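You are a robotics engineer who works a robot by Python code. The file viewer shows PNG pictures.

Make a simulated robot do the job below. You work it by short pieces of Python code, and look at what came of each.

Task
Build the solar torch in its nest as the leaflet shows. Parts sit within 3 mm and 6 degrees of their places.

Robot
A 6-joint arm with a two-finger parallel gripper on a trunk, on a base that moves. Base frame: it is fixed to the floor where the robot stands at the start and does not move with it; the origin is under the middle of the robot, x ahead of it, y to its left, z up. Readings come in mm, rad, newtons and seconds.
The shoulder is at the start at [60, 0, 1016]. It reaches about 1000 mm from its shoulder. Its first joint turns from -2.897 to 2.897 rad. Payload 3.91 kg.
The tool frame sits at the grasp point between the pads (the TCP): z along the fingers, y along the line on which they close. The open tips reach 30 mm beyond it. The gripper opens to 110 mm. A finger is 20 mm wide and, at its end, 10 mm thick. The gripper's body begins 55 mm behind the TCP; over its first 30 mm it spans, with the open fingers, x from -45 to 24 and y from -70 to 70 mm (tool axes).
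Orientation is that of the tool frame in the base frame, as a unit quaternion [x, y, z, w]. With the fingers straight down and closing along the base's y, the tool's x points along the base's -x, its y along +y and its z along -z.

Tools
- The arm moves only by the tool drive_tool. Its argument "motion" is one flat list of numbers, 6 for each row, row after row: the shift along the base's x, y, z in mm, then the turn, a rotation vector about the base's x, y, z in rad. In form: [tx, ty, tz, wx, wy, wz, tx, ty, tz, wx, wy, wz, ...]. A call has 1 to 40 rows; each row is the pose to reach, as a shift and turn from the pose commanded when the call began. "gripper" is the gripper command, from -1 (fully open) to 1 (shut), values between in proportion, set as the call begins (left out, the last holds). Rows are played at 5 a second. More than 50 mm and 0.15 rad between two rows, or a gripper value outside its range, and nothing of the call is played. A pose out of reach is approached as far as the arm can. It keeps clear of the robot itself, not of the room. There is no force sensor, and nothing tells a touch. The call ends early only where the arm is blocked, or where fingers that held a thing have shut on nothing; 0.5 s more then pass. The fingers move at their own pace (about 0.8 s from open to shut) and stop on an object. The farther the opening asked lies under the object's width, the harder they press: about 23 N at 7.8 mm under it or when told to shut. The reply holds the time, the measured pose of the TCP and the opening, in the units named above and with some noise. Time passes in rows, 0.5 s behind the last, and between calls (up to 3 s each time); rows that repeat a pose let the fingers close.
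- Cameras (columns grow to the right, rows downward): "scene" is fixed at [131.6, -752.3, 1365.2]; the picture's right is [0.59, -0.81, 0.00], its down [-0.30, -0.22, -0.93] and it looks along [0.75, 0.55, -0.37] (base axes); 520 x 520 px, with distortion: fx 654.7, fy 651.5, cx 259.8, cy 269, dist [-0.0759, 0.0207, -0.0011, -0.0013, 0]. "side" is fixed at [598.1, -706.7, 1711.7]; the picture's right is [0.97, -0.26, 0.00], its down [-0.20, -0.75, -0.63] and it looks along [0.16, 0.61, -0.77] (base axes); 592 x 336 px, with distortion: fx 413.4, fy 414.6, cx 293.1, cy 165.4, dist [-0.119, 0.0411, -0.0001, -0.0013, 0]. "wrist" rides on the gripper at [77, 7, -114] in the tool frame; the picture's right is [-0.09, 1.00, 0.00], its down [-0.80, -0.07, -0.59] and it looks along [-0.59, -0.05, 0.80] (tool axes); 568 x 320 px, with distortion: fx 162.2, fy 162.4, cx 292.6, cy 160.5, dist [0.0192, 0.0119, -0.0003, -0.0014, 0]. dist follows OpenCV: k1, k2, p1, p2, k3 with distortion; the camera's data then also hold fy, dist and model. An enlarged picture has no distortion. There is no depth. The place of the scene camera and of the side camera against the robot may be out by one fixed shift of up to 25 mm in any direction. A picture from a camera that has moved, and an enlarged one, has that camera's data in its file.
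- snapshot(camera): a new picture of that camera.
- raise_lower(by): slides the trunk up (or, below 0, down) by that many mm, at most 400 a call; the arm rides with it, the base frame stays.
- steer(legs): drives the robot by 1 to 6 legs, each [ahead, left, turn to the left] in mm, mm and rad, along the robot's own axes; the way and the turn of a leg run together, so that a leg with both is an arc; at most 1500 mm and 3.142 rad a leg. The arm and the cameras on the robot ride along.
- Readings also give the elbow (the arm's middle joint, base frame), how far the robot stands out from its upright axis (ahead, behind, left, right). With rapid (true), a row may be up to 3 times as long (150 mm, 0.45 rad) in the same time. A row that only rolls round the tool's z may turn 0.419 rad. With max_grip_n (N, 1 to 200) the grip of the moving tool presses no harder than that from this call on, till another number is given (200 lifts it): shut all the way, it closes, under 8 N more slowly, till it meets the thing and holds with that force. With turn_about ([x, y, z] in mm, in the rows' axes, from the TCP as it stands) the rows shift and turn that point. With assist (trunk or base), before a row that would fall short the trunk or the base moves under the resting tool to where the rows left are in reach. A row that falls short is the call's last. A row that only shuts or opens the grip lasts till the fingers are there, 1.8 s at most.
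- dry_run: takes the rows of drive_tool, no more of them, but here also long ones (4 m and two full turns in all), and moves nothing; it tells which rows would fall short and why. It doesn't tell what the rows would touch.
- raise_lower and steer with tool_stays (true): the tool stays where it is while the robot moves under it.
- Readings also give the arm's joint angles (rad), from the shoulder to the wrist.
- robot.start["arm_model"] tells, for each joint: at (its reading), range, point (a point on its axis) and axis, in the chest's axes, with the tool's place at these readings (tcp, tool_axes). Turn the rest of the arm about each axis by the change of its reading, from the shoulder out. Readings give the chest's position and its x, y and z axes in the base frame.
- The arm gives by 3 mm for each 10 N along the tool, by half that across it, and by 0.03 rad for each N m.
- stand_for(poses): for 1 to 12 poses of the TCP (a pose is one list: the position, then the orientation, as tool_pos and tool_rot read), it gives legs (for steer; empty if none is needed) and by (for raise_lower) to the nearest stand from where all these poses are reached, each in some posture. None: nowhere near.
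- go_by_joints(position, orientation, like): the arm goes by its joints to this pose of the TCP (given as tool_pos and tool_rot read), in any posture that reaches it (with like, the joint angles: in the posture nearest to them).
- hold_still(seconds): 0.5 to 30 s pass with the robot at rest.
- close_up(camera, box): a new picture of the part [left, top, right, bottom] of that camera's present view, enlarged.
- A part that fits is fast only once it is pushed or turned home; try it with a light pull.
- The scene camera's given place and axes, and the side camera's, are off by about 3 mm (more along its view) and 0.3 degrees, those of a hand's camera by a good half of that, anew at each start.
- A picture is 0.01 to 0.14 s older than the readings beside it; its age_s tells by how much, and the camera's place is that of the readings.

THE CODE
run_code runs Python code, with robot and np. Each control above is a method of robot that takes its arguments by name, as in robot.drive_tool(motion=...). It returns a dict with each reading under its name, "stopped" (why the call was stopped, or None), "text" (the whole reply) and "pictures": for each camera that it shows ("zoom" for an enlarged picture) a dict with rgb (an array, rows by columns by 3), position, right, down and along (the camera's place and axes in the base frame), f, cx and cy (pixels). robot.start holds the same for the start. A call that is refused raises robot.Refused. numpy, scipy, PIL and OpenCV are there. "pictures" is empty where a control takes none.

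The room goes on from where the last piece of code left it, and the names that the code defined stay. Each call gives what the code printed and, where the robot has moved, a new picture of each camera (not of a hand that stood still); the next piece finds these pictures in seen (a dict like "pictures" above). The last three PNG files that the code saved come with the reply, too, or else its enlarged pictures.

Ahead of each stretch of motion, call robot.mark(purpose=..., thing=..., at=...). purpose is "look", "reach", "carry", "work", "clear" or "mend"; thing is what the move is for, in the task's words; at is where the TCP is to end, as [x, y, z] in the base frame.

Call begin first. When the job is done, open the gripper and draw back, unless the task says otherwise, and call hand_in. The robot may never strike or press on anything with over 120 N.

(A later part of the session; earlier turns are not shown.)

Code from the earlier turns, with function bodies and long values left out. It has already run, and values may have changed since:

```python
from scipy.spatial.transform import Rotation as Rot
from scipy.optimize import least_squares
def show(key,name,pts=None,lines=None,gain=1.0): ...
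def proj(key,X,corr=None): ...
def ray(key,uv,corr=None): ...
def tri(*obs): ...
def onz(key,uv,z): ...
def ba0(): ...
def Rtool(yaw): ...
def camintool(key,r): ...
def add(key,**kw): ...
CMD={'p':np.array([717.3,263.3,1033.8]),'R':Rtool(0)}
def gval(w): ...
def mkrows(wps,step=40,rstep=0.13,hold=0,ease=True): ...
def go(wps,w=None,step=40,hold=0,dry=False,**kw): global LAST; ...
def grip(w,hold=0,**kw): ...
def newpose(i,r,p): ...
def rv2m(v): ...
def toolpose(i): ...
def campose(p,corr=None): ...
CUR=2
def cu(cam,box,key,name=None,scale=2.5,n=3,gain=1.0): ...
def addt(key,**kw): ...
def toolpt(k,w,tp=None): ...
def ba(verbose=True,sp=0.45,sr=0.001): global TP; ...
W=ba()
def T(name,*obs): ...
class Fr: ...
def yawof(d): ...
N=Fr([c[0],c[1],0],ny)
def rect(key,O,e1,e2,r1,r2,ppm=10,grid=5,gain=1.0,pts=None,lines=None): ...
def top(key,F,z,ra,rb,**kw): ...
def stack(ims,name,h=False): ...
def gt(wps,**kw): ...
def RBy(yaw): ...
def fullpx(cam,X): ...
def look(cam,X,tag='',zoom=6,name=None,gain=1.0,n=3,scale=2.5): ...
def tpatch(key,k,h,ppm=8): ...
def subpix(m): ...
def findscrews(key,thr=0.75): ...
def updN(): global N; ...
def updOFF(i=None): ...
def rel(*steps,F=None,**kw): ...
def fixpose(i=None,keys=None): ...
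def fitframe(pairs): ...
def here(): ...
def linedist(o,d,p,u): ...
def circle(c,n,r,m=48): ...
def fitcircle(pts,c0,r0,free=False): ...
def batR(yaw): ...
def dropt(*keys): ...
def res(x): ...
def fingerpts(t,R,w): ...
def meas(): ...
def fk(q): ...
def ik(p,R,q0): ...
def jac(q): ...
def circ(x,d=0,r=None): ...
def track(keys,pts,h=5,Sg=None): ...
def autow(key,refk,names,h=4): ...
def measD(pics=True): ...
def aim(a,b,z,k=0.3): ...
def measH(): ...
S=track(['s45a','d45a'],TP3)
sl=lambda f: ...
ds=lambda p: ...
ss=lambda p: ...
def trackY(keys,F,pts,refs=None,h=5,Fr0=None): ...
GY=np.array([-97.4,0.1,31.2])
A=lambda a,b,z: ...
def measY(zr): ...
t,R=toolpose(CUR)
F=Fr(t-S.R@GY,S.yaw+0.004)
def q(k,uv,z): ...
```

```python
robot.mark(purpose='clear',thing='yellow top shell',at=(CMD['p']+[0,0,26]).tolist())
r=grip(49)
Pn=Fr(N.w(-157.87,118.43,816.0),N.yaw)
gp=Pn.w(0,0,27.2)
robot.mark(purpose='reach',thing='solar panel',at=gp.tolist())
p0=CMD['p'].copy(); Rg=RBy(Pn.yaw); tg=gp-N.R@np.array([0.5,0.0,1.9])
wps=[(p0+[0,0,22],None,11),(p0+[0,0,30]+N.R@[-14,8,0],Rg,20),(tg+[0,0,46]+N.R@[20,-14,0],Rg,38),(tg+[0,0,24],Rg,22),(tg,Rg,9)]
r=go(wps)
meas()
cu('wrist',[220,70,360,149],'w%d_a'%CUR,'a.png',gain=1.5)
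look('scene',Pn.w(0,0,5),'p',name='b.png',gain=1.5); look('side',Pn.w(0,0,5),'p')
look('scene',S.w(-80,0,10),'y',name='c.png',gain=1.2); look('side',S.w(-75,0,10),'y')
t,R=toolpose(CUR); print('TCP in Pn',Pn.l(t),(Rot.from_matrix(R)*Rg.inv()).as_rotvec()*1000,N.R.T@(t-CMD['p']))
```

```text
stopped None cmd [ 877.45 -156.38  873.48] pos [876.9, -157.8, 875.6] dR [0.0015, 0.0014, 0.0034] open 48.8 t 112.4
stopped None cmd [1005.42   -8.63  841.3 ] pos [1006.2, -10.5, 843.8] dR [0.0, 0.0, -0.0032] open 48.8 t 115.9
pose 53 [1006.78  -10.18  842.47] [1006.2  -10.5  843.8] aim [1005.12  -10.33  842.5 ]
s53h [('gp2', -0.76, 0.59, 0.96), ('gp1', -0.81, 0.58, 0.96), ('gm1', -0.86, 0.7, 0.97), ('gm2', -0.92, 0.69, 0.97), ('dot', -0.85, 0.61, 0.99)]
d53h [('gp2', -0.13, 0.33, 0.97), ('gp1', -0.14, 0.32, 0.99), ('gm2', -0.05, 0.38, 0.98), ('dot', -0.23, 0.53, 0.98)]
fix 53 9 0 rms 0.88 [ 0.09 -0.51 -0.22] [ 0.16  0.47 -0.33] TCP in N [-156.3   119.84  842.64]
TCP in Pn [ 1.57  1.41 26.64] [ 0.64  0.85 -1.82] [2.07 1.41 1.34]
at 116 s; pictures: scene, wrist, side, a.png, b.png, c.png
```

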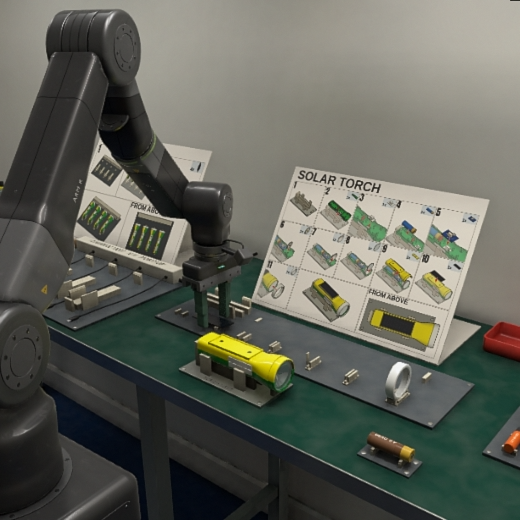

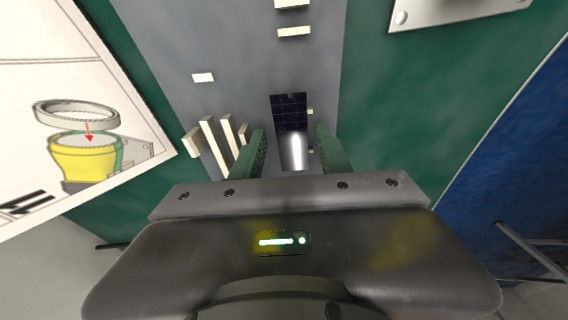

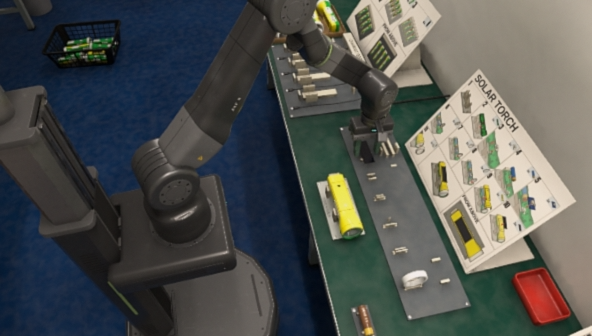

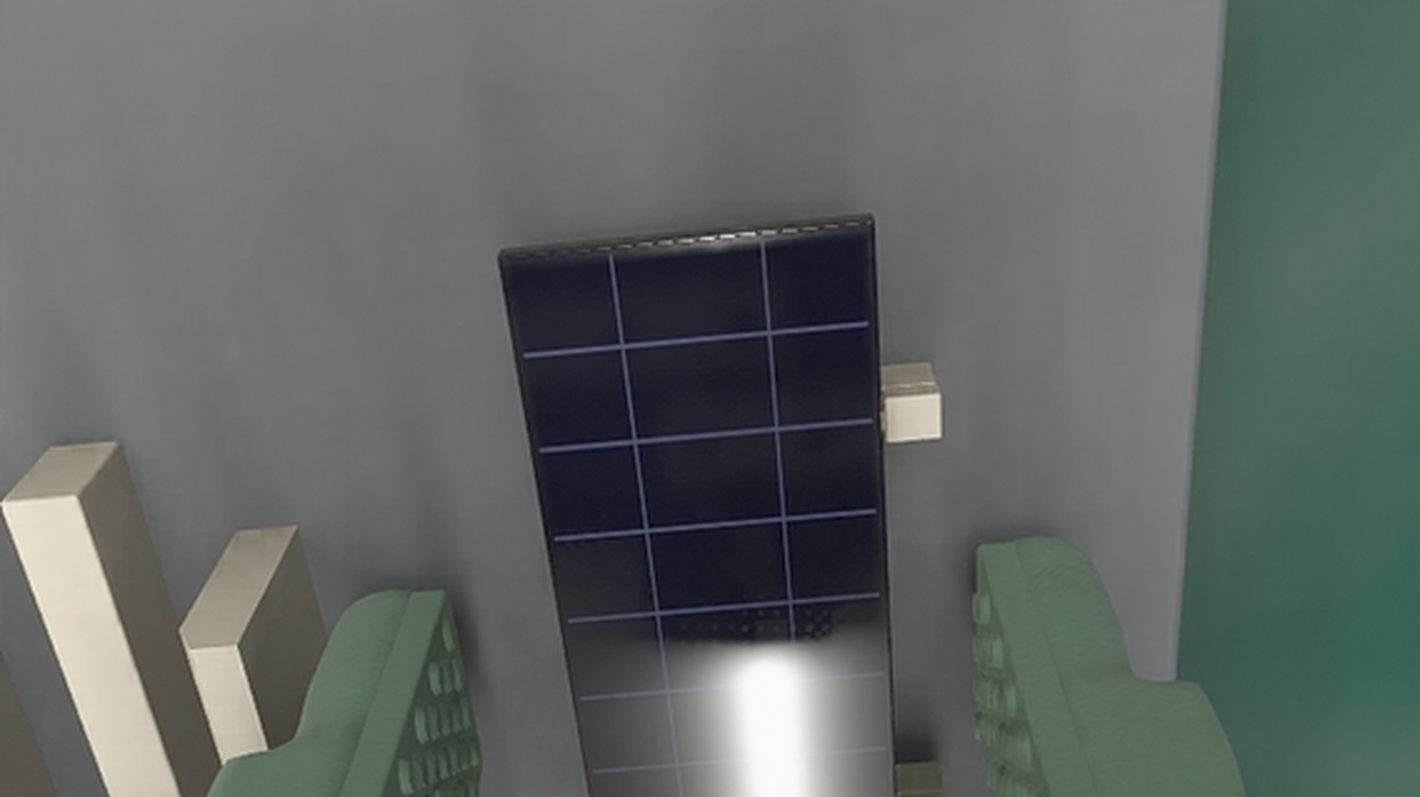

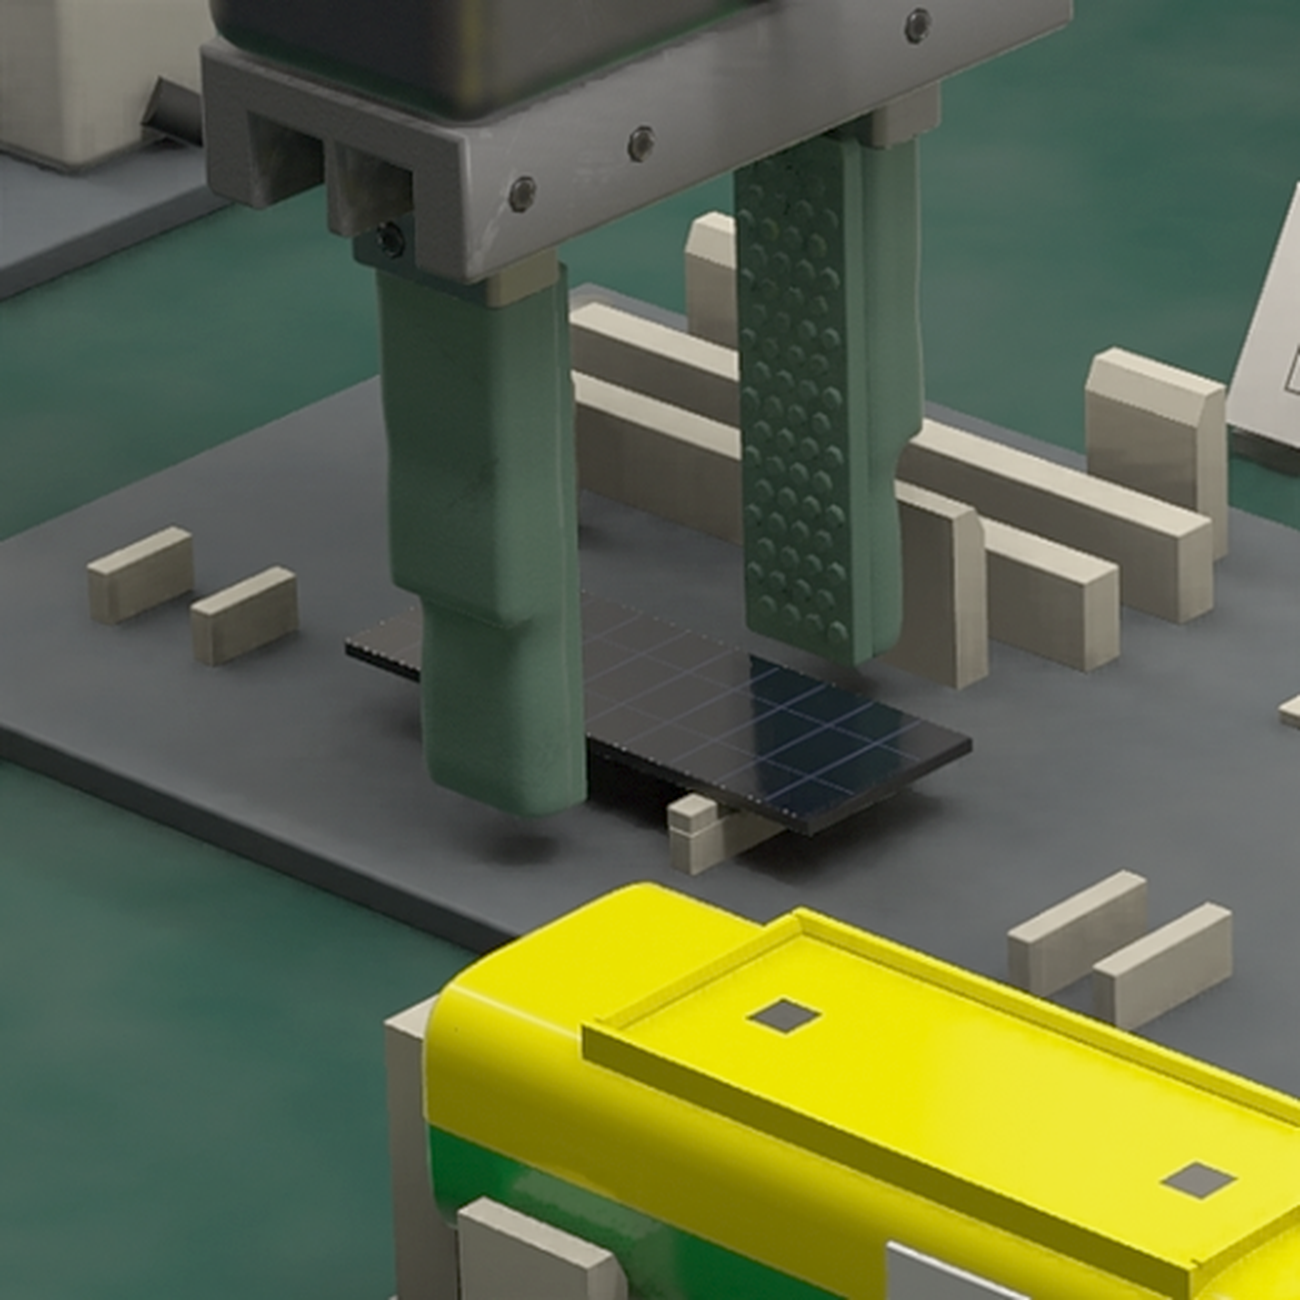

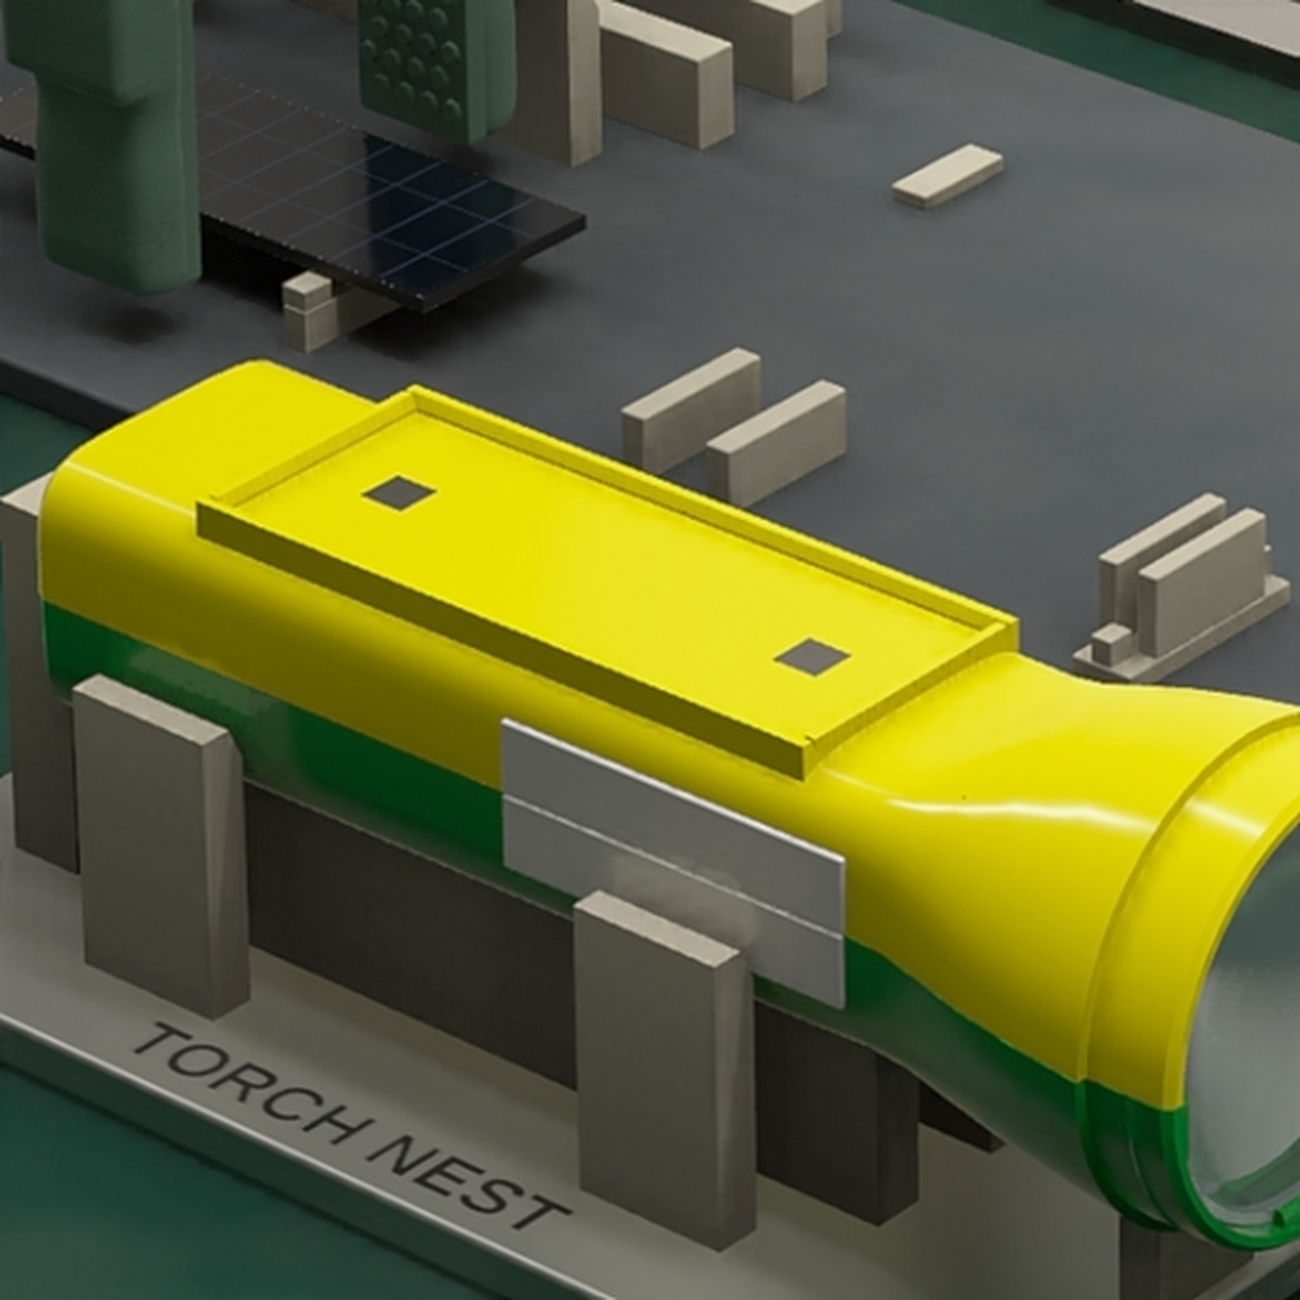

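```python
r=grip(0,max_grip_n=12)
meas()
cu('wrist',[215,85,375,175],'w%d_a'%CUR,'a.png',gain=1.5)
look('scene',Pn.w(0,0,5),'p',name='b.png',gain=1.5); look('side',Pn.w(0,0,5),'p')
t,R=toolpose(CUR); print('TCP in Pn',Pn.l(t),(Rot.from_matrix(R)*Rg.inv()).as_rotvec()*1000,N.R.T@(t-CMD['p']))
show('d53y','c.png')
```

```text
stopped None cmd [1005.42   -8.63  841.3 ] pos [1006.1, -10.5, 843.6] dR [0.003, 0.0056, -0.0032] open 30.1 t 117.3
pose 54 [1006.77   -9.65  842.81] [1006.1  -10.5  843.6] aim [1005.12  -10.33  842.5 ]
s54h [('gp2', -0.9, 1.05, 0.96), ('gp1', -0.95, 1.03, 0.97), ('gm1', -0.97, 1.04, 0.98), ('gm2', -1.03, 1.03, 0.97), ('dot', -0.9, 0.97, 0.99)]
d54h [('gp2', -0.18, 1.05, 0.98), ('gp1', -0.19, 1.05, 0.99), ('gm2', -0.17, 1.02, 0.99), ('dot', -0.3, 1.12, 0.98)]
fix 54 9 0 rms 0.69 [-0.02 -0.76 -0.5 ] [ 0.09  0.05 -0.07] TCP in N [-156.42  119.69  842.55]
TCP in Pn [ 1.45  1.26 26.55] [ 1.4   5.47 -2.27] [1.95 1.26 1.25]
at 117 s; pictures: scene, wrist, side, a.png, b.png, c.png
```

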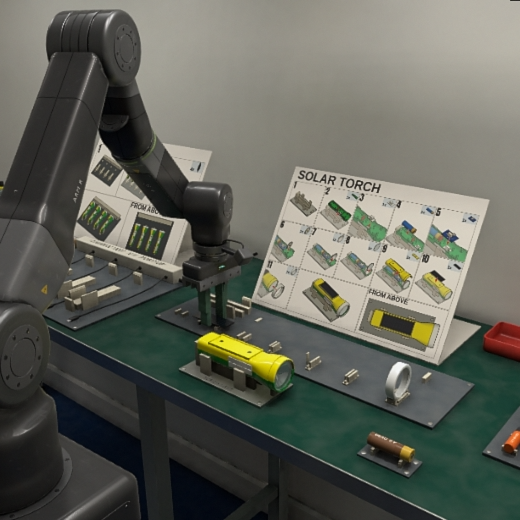

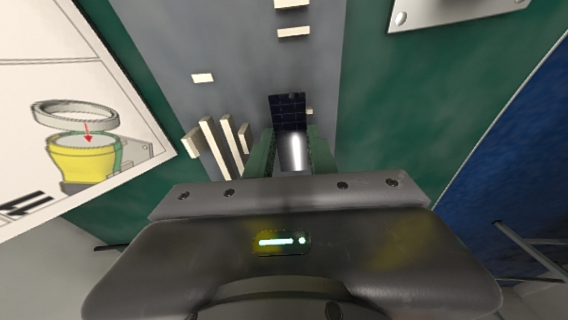

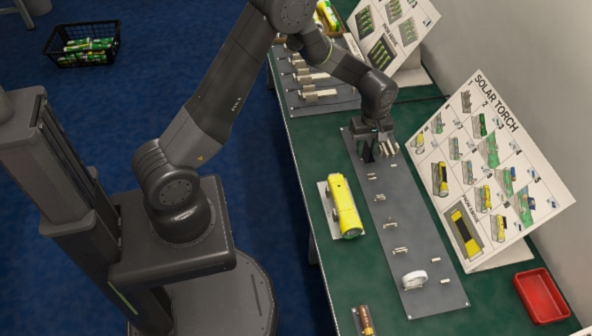

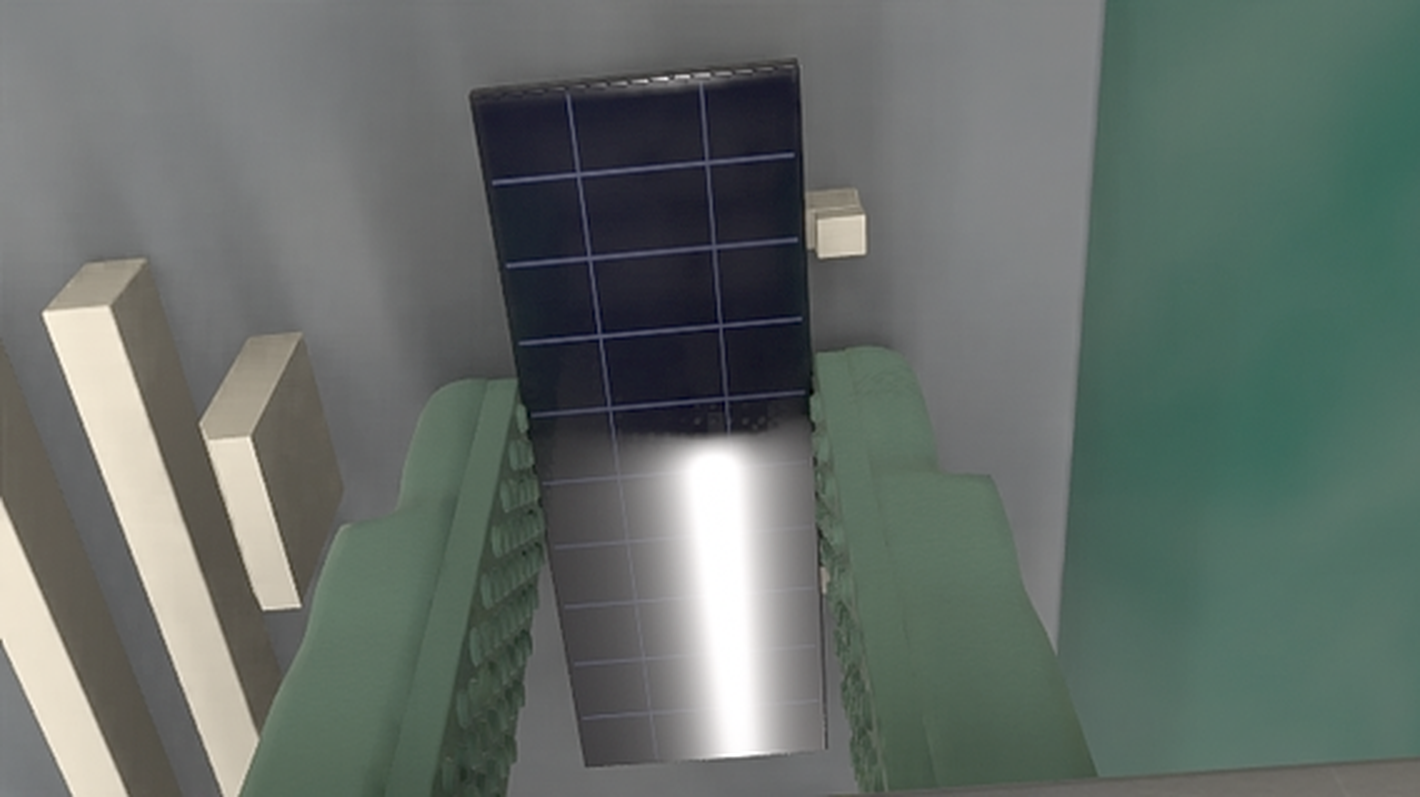

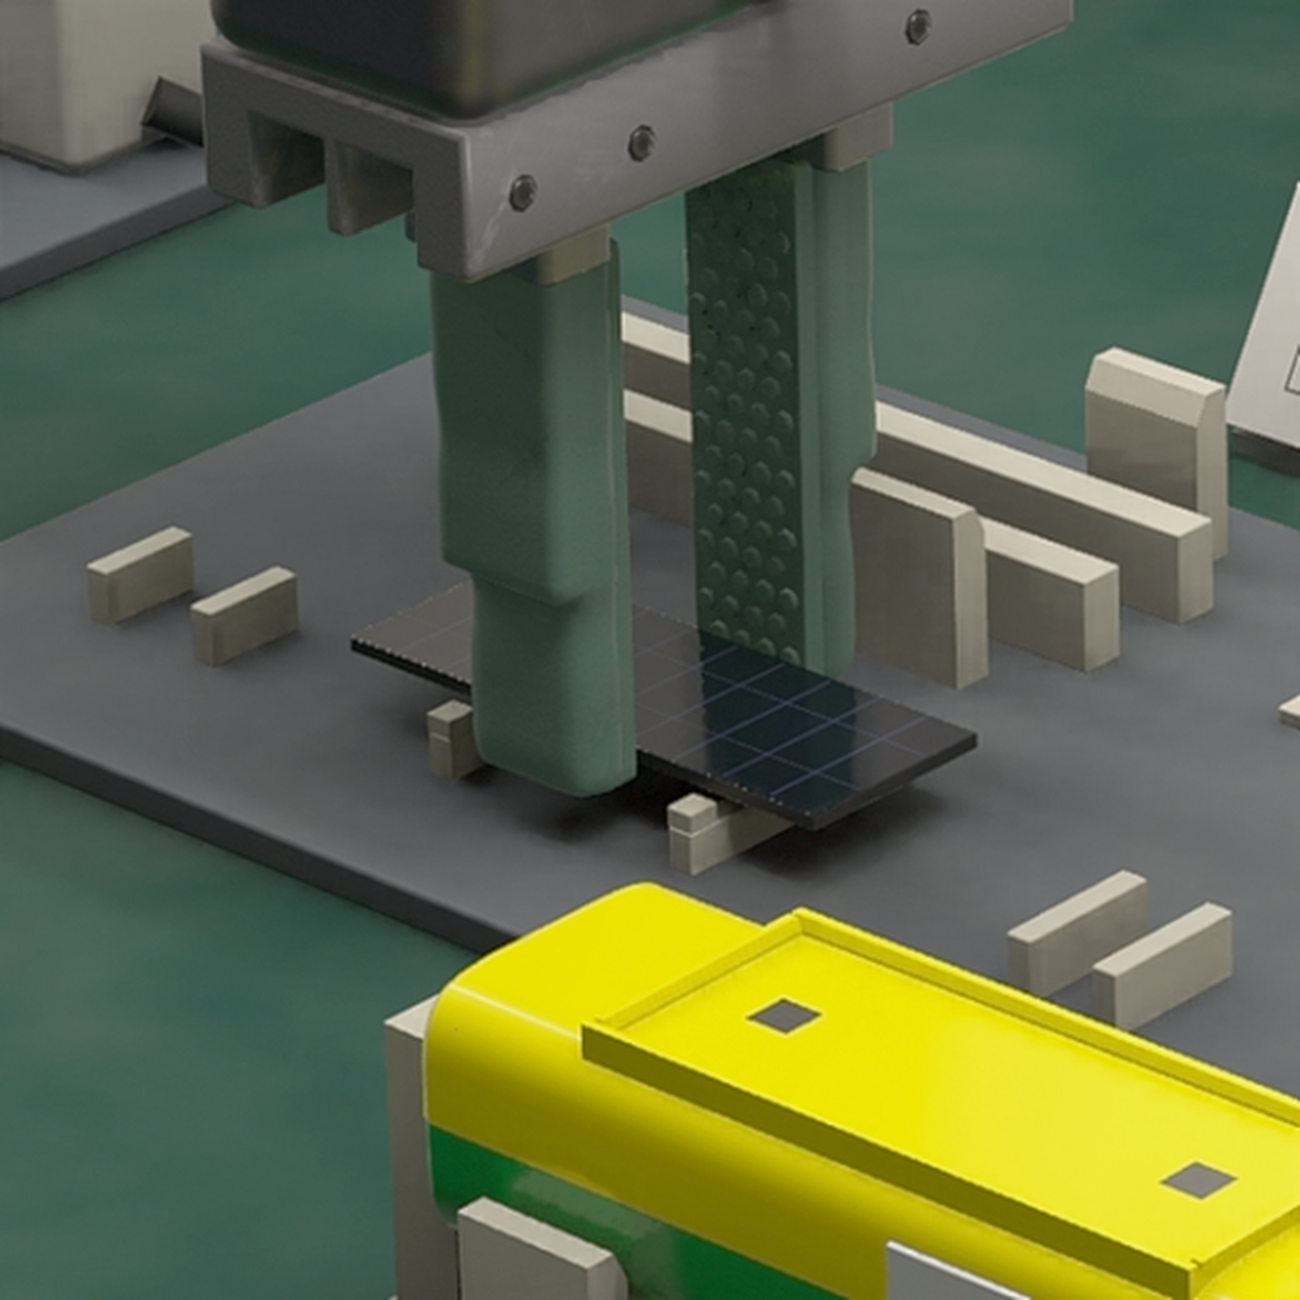

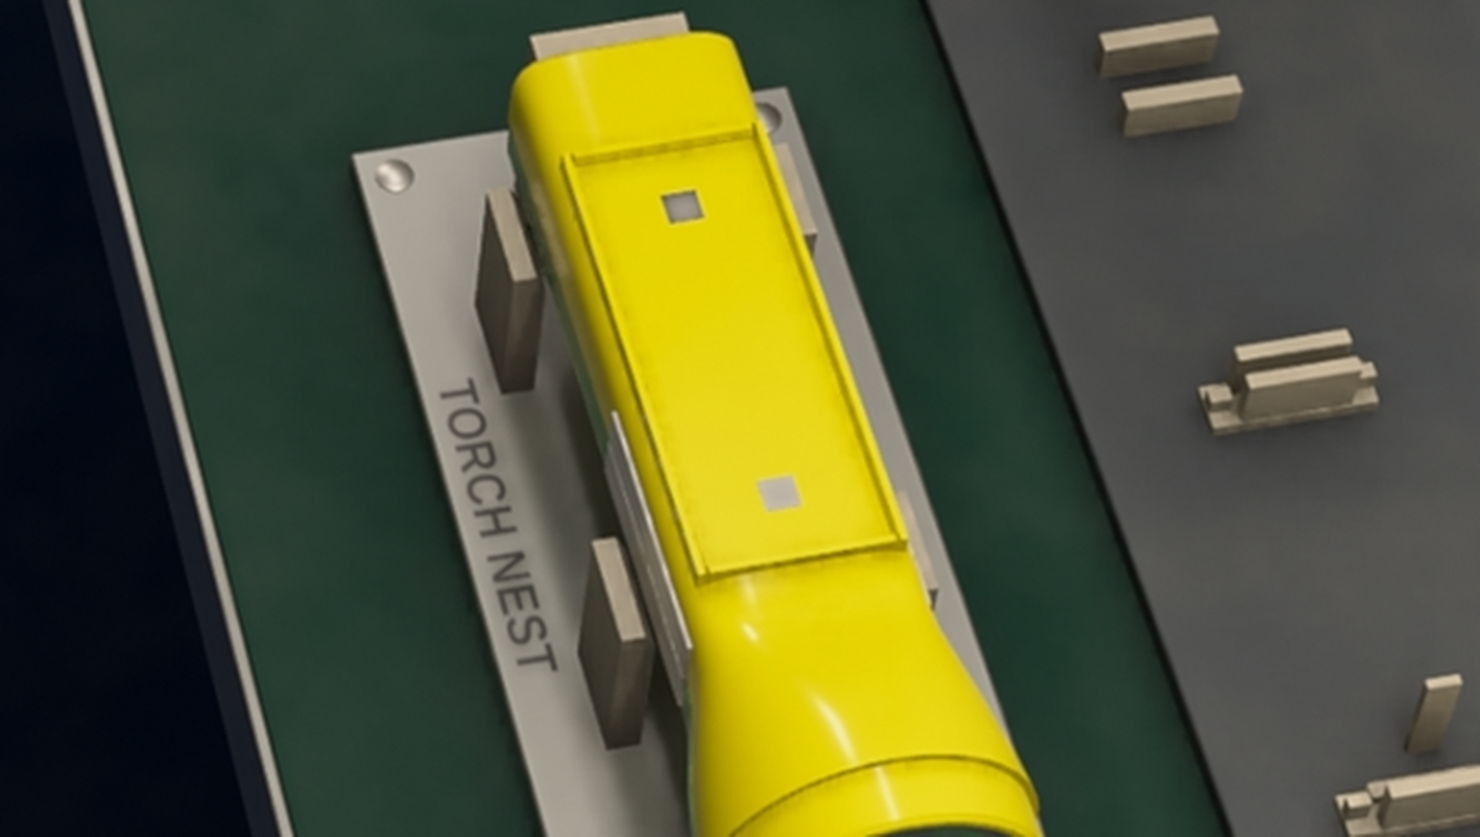

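```python
A1,e1=tri(('s53y',np.array([399,493.])),('d53y',np.array([683,206.]))); A2,e2=tri(('s53y',np.array([812,657.])),('d53y',np.array([780,493.5])))
print(N.l(A1),e1,N.l(A2),e2)
d=N.l(A2)-N.l(A1); yw=N.yaw+np.arctan2(d[1],d[0]); Fm=Fr((A1+A2)/2,yw); print(N.l(Fm.o),np.degrees(yw-N.yaw))
S=Fr(Fm.w(88.55,0,0)*[1,1,0]+[0,0,S.o[2]],yw); print('S',N.l(S.o))
GP=np.array([1.5,0.1,29.8+2.0])   # TCP in Fm with the tips on the rails
robot.mark(purpose='carry',thing='solar panel',at=Fm.w(*GP).tolist())
MOB=N.R@np.array([1.1,0.0,1.8]); A=lambda a,b,z: Fm.w(GP+np.array([a,b,z]))-MOB
p0=CMD['p'].copy(); Rc=RBy(Fm.yaw-0.001)
wps=[(p0+[0,0,8],None,6),(p0+[0,0,38]+N.R@[12,-8,0],None,16),(p0+[0,0,62]+N.R@[60,-45,0],Rc,28),(A(-20,14,18),Rc,30),(A(-1,1,10),Rc,12),(A(0,0,1.2),Rc,4)]
r=go(wps)
def measP():
    meas(); t,R=toolpose(CUR); print('TCP in Fm - GP',Fm.l(t)-GP,(Rot.from_matrix(R)*RBy(Fm.yaw).inv()).as_rotvec()*1000,'off',N.R.T@(t-CMD['p']))
    cu('wrist',[250,78,322,119],'w%d_f'%CUR,'a.png',gain=1.2); cu('wrist',[258,145,330,186],'w%d_r'%CUR,'b.png',gain=1.2)
    look('scene',S.w(-85,0,15),'y',name='c.png',gain=1.3)
measP()
```

```text
[-22.69  -0.06 861.74] [0.21, 0.21] [ 37.57   0.45 861.82] [0.3, 0.3]
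[  7.44   0.19 861.78] 0.4775393217734941
S [ 95.99   0.93 844.98]
stopped None cmd [ 876.8  -166.86  892.98] pos [876.3, -168.4, 894.6] dR [0.0002, 0.0057, -0.002] open 30.1 t 120.7
pose 55 [ 875.07 -168.95  894.56] [ 876.3 -168.4  894.6] aim [ 876.5  -168.56  894.18]
s55h [('gp2', -0.32, 0.1, 0.94), ('gp1', -0.33, 0.08, 0.94), ('gm1', -0.36, 0.14, 0.96), ('gm2', -0.42, 0.09, 0.96), ('dot', -0.29, 0.06, 0.98)]
d55h [('gp2', -0.77, -0.17, 0.96), ('gp1', -0.66, -0.25, 0.98), ('gm1', -1.15, -0.28, 0.88), ('gm2', -0.63, -0.18, 0.98), ('dot', -0.74, -0.07, 0.98)]
fix 55 10 0 rms 0.7 [ 1.01  0.43 -0.44] [-0.1  -0.29 -0.41] TCP in N [  9.35   0.05 894.12]
TCP in Fm - GP [ 0.41 -0.26  0.54] [ 0.65  4.78 -2.18] off [ 1.51 -0.25  1.14]
at 121 s; pictures: scene, wrist, side, a.png, b.png, c.png
```

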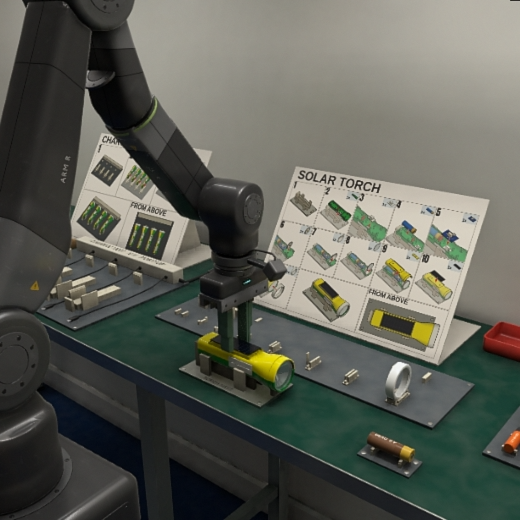

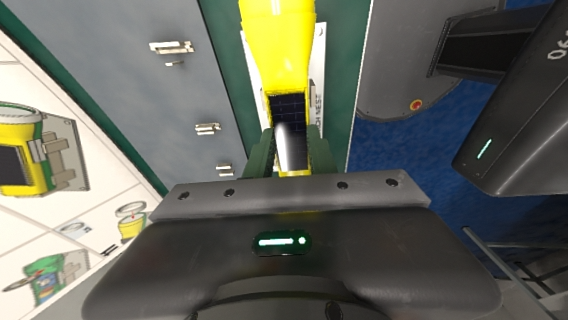

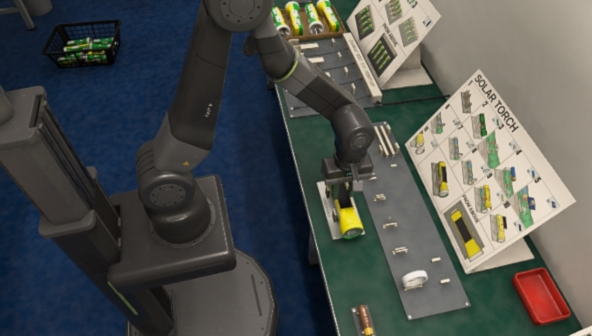

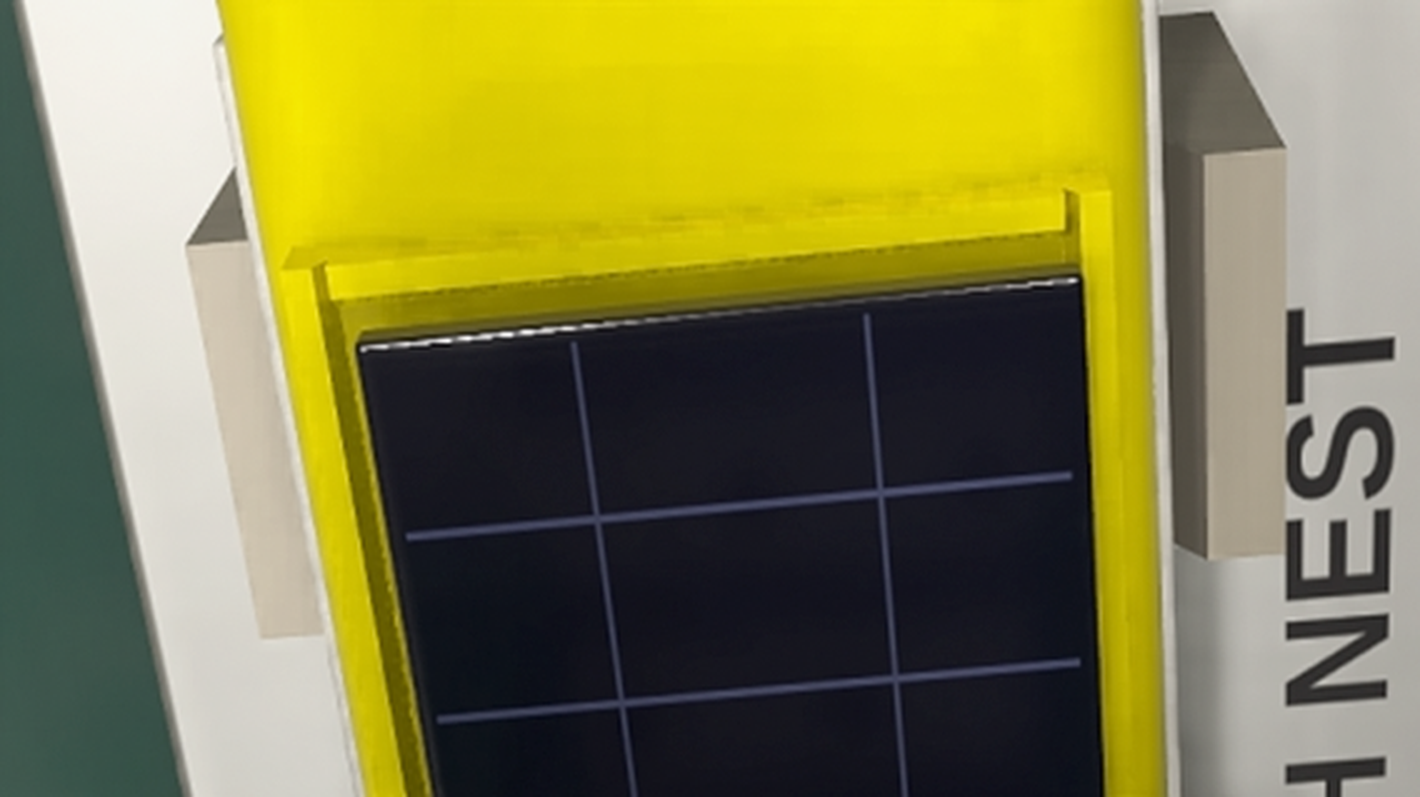

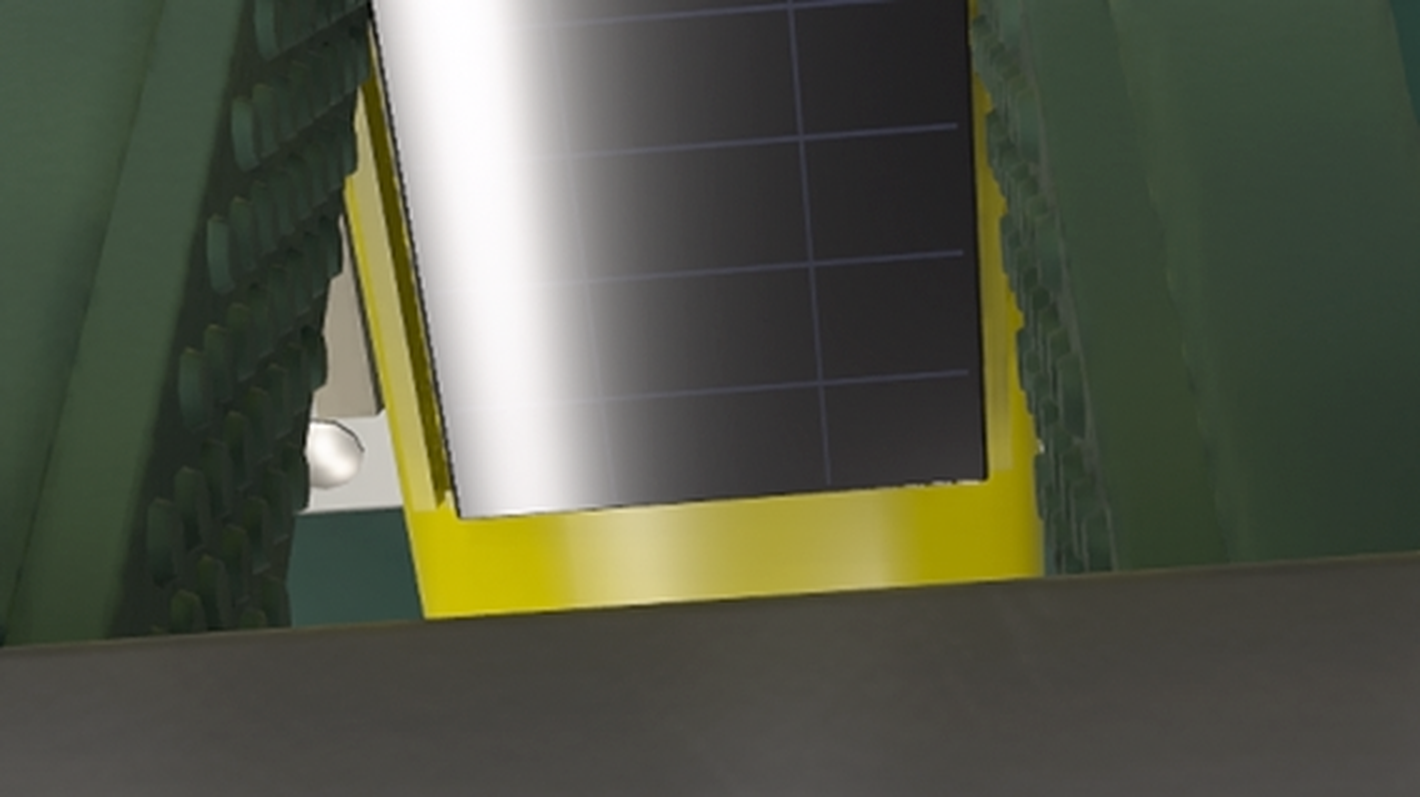

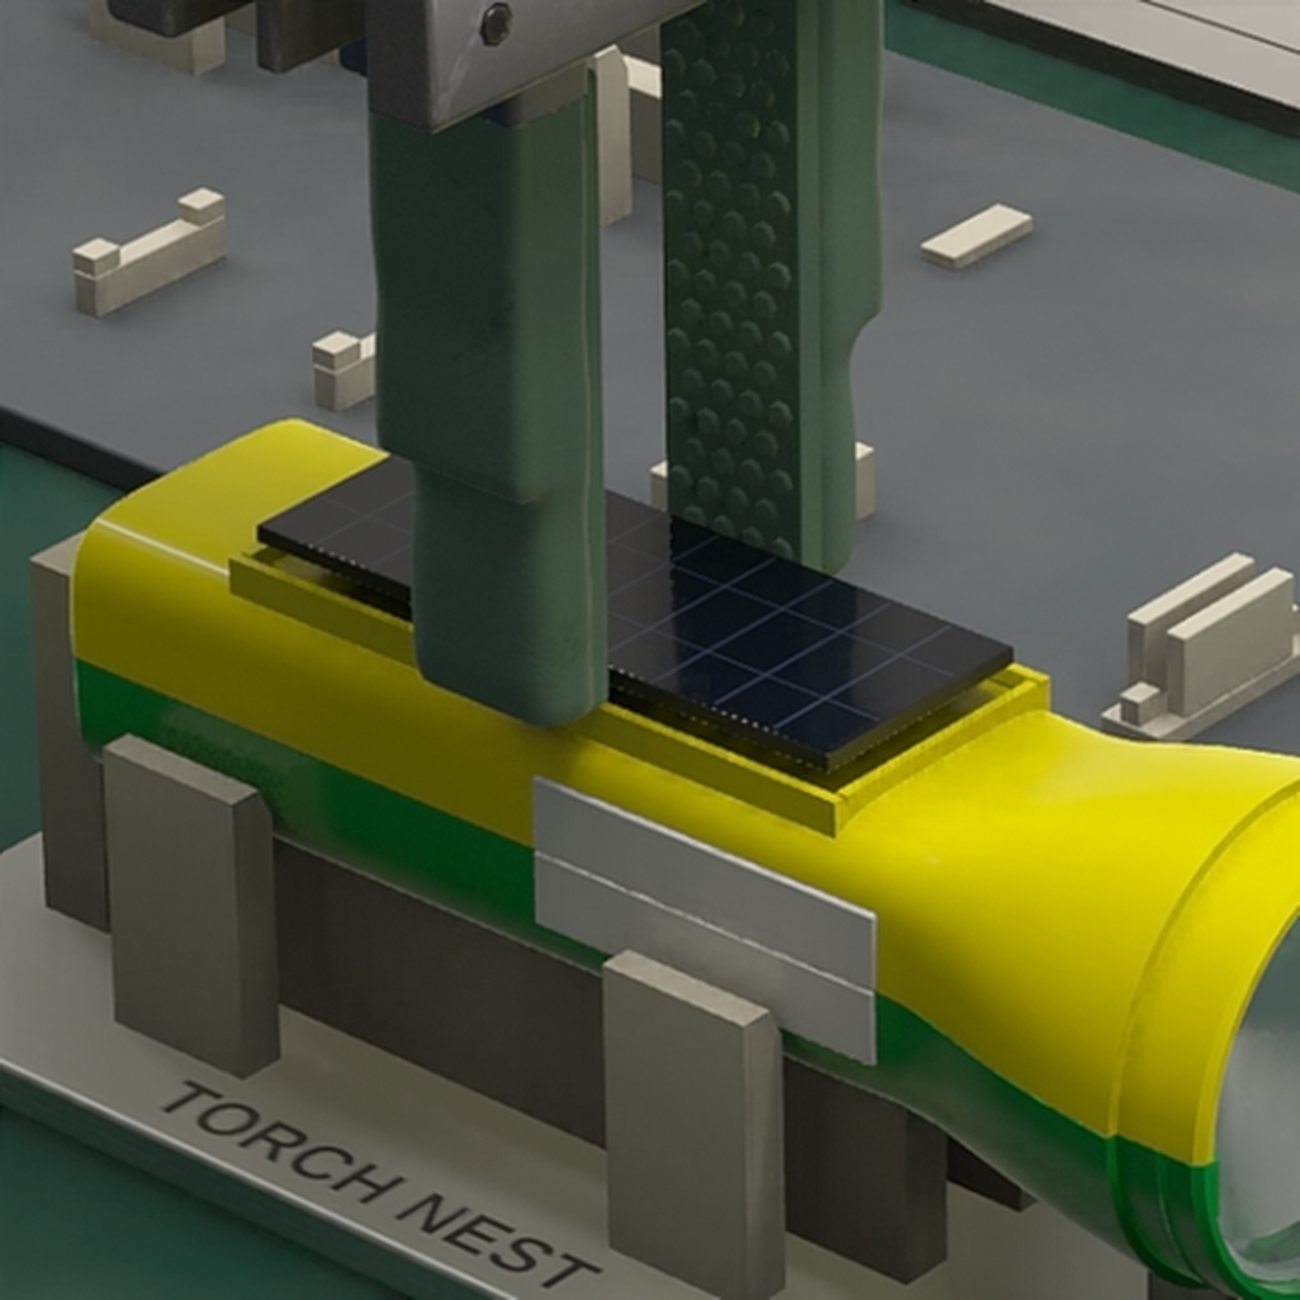

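```python
def fitrect(obs,L,Wd,z0):
    def res(x):
        R=rv2m([x[4],x[5],x[3]]); return np.r_[np.concatenate([proj(k,Fm.w(x[:3]+R@[sa*L/2,sb*Wd/2,0]))-np.array(uv) for k,(sa,sb),uv in obs]),x[4:]/0.01]
    s=least_squares(res,[0,0,z0,0,0,0],x_scale=[1,1,1,.01,.01,.01]); print(s.x[:3],s.x[3:]*1000,np.abs(s.fun).max().round(1)); return s.x
fr=fitrect([('w55_f',(1,1),(281,269)),('w55_f',(1,-1),(1111,190)),('w55_r',(-1,1),(414,511)),('w55_r',(-1,-1),(1012,470)),('s55y',(-1,-1),(229,558)),('s55y',(1,-1),(836,802)),('s55y',(1,1),(1051,678))],88,36,2)
pa=fitrect([('w55_f',(1,1),(357,346)),('w55_f',(1,-1),(1083,277)),('w55_r',(-1,1),(457,519)),('w55_r',(-1,-1),(987,480)),('s55y',(-1,-1),(257,526)),('s55y',(1,-1),(828,759)),('s55y',(1,1),(1014,647))],83,31,5.7)
print((pa-fr)[:3],(pa-fr)[3:]*1000)
for nm,o in {'fr nf':[('w55_f',(1111,190)),('s55y',(836,802))],'fr ff':[('w55_f',(281,269)),('s55y',(1051,678))],'fr nr':[('w55_r',(1012,470)),('s55y',(229,558))],'p nf':[('w55_f',(1083,277)),('s55y',(828,759))],'p ff':[('w55_f',(357,346)),('s55y',(1014,647))],'p nr':[('w55_r',(987,480)),('s55y',(257,526))]}.items():
    X,e=tri(*[(a,np.array(b,float)) for a,b in o]); print(nm,Fm.l(X),e)
```

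```text
[0.16 0.39 2.06] [-0.88 -8.9   1.17] 2.2
[ 0.28 -0.42  6.13] [-3.28  3.79  1.21] 1.8
[ 0.12 -0.81  4.07] [-2.41 12.69  0.04]
fr nf [ 44.11 -17.61   2.32] [0.12, 0.12]
fr ff [44.2  18.19  2.01] [0.1, 0.1]
fr nr [-44.2  -17.53   1.95] [0.03, 0.03]
p nf [ 41.66 -16.03   5.93] [0.08, 0.08]
p ff [41.84 14.79  6.41] [0.1, 0.1]
p nr [-41.36 -15.8    6.12] [0.07, 0.07]
at 121 s; pictures: none, as the robot has not moved
```

```python
r=rel((0.05,0.65,-0.6),F=Fm)
measP()
```

```text
stopped None cmd [ 877.44 -166.94  892.38] pos [878.1, -169.0, 893.7] dR [0.0016, 0.007, -0.0006] open 30.1 t 121.2
pose 56 [ 877.26 -169.47  894.25] [ 878.1 -169.   893.7] aim [ 877.14 -168.64  893.58]
s56h [('gp2', 0.39, -0.08, 0.94), ('gp1', 0.35, -0.14, 0.94), ('gm1', 0.27, -0.19, 0.95), ('gm2', 0.26, -0.25, 0.96), ('dot', 0.42, -0.2, 0.98)]
d56h [('gp2', 0.25, -0.4, 0.94), ('gp1', 0.23, -0.49, 0.96), ('gm1', -0.23, -0.56, 0.84), ('gm2', 0.38, -0.56, 0.98), ('dot', 0.28, -0.24, 0.98)]
fix 56 10 0 rms 0.72 [0.06 0.27 0.  ] [-0.1  -1.15 -0.28] TCP in N [  9.99   1.23 894.09]
TCP in Fm - GP [1.05 0.91 0.51] [ 0.86  5.73 -1.67] off [2.1  0.27 1.71]
at 121 s; pictures: scene, wrist, side, a.png, b.png, c.png
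```

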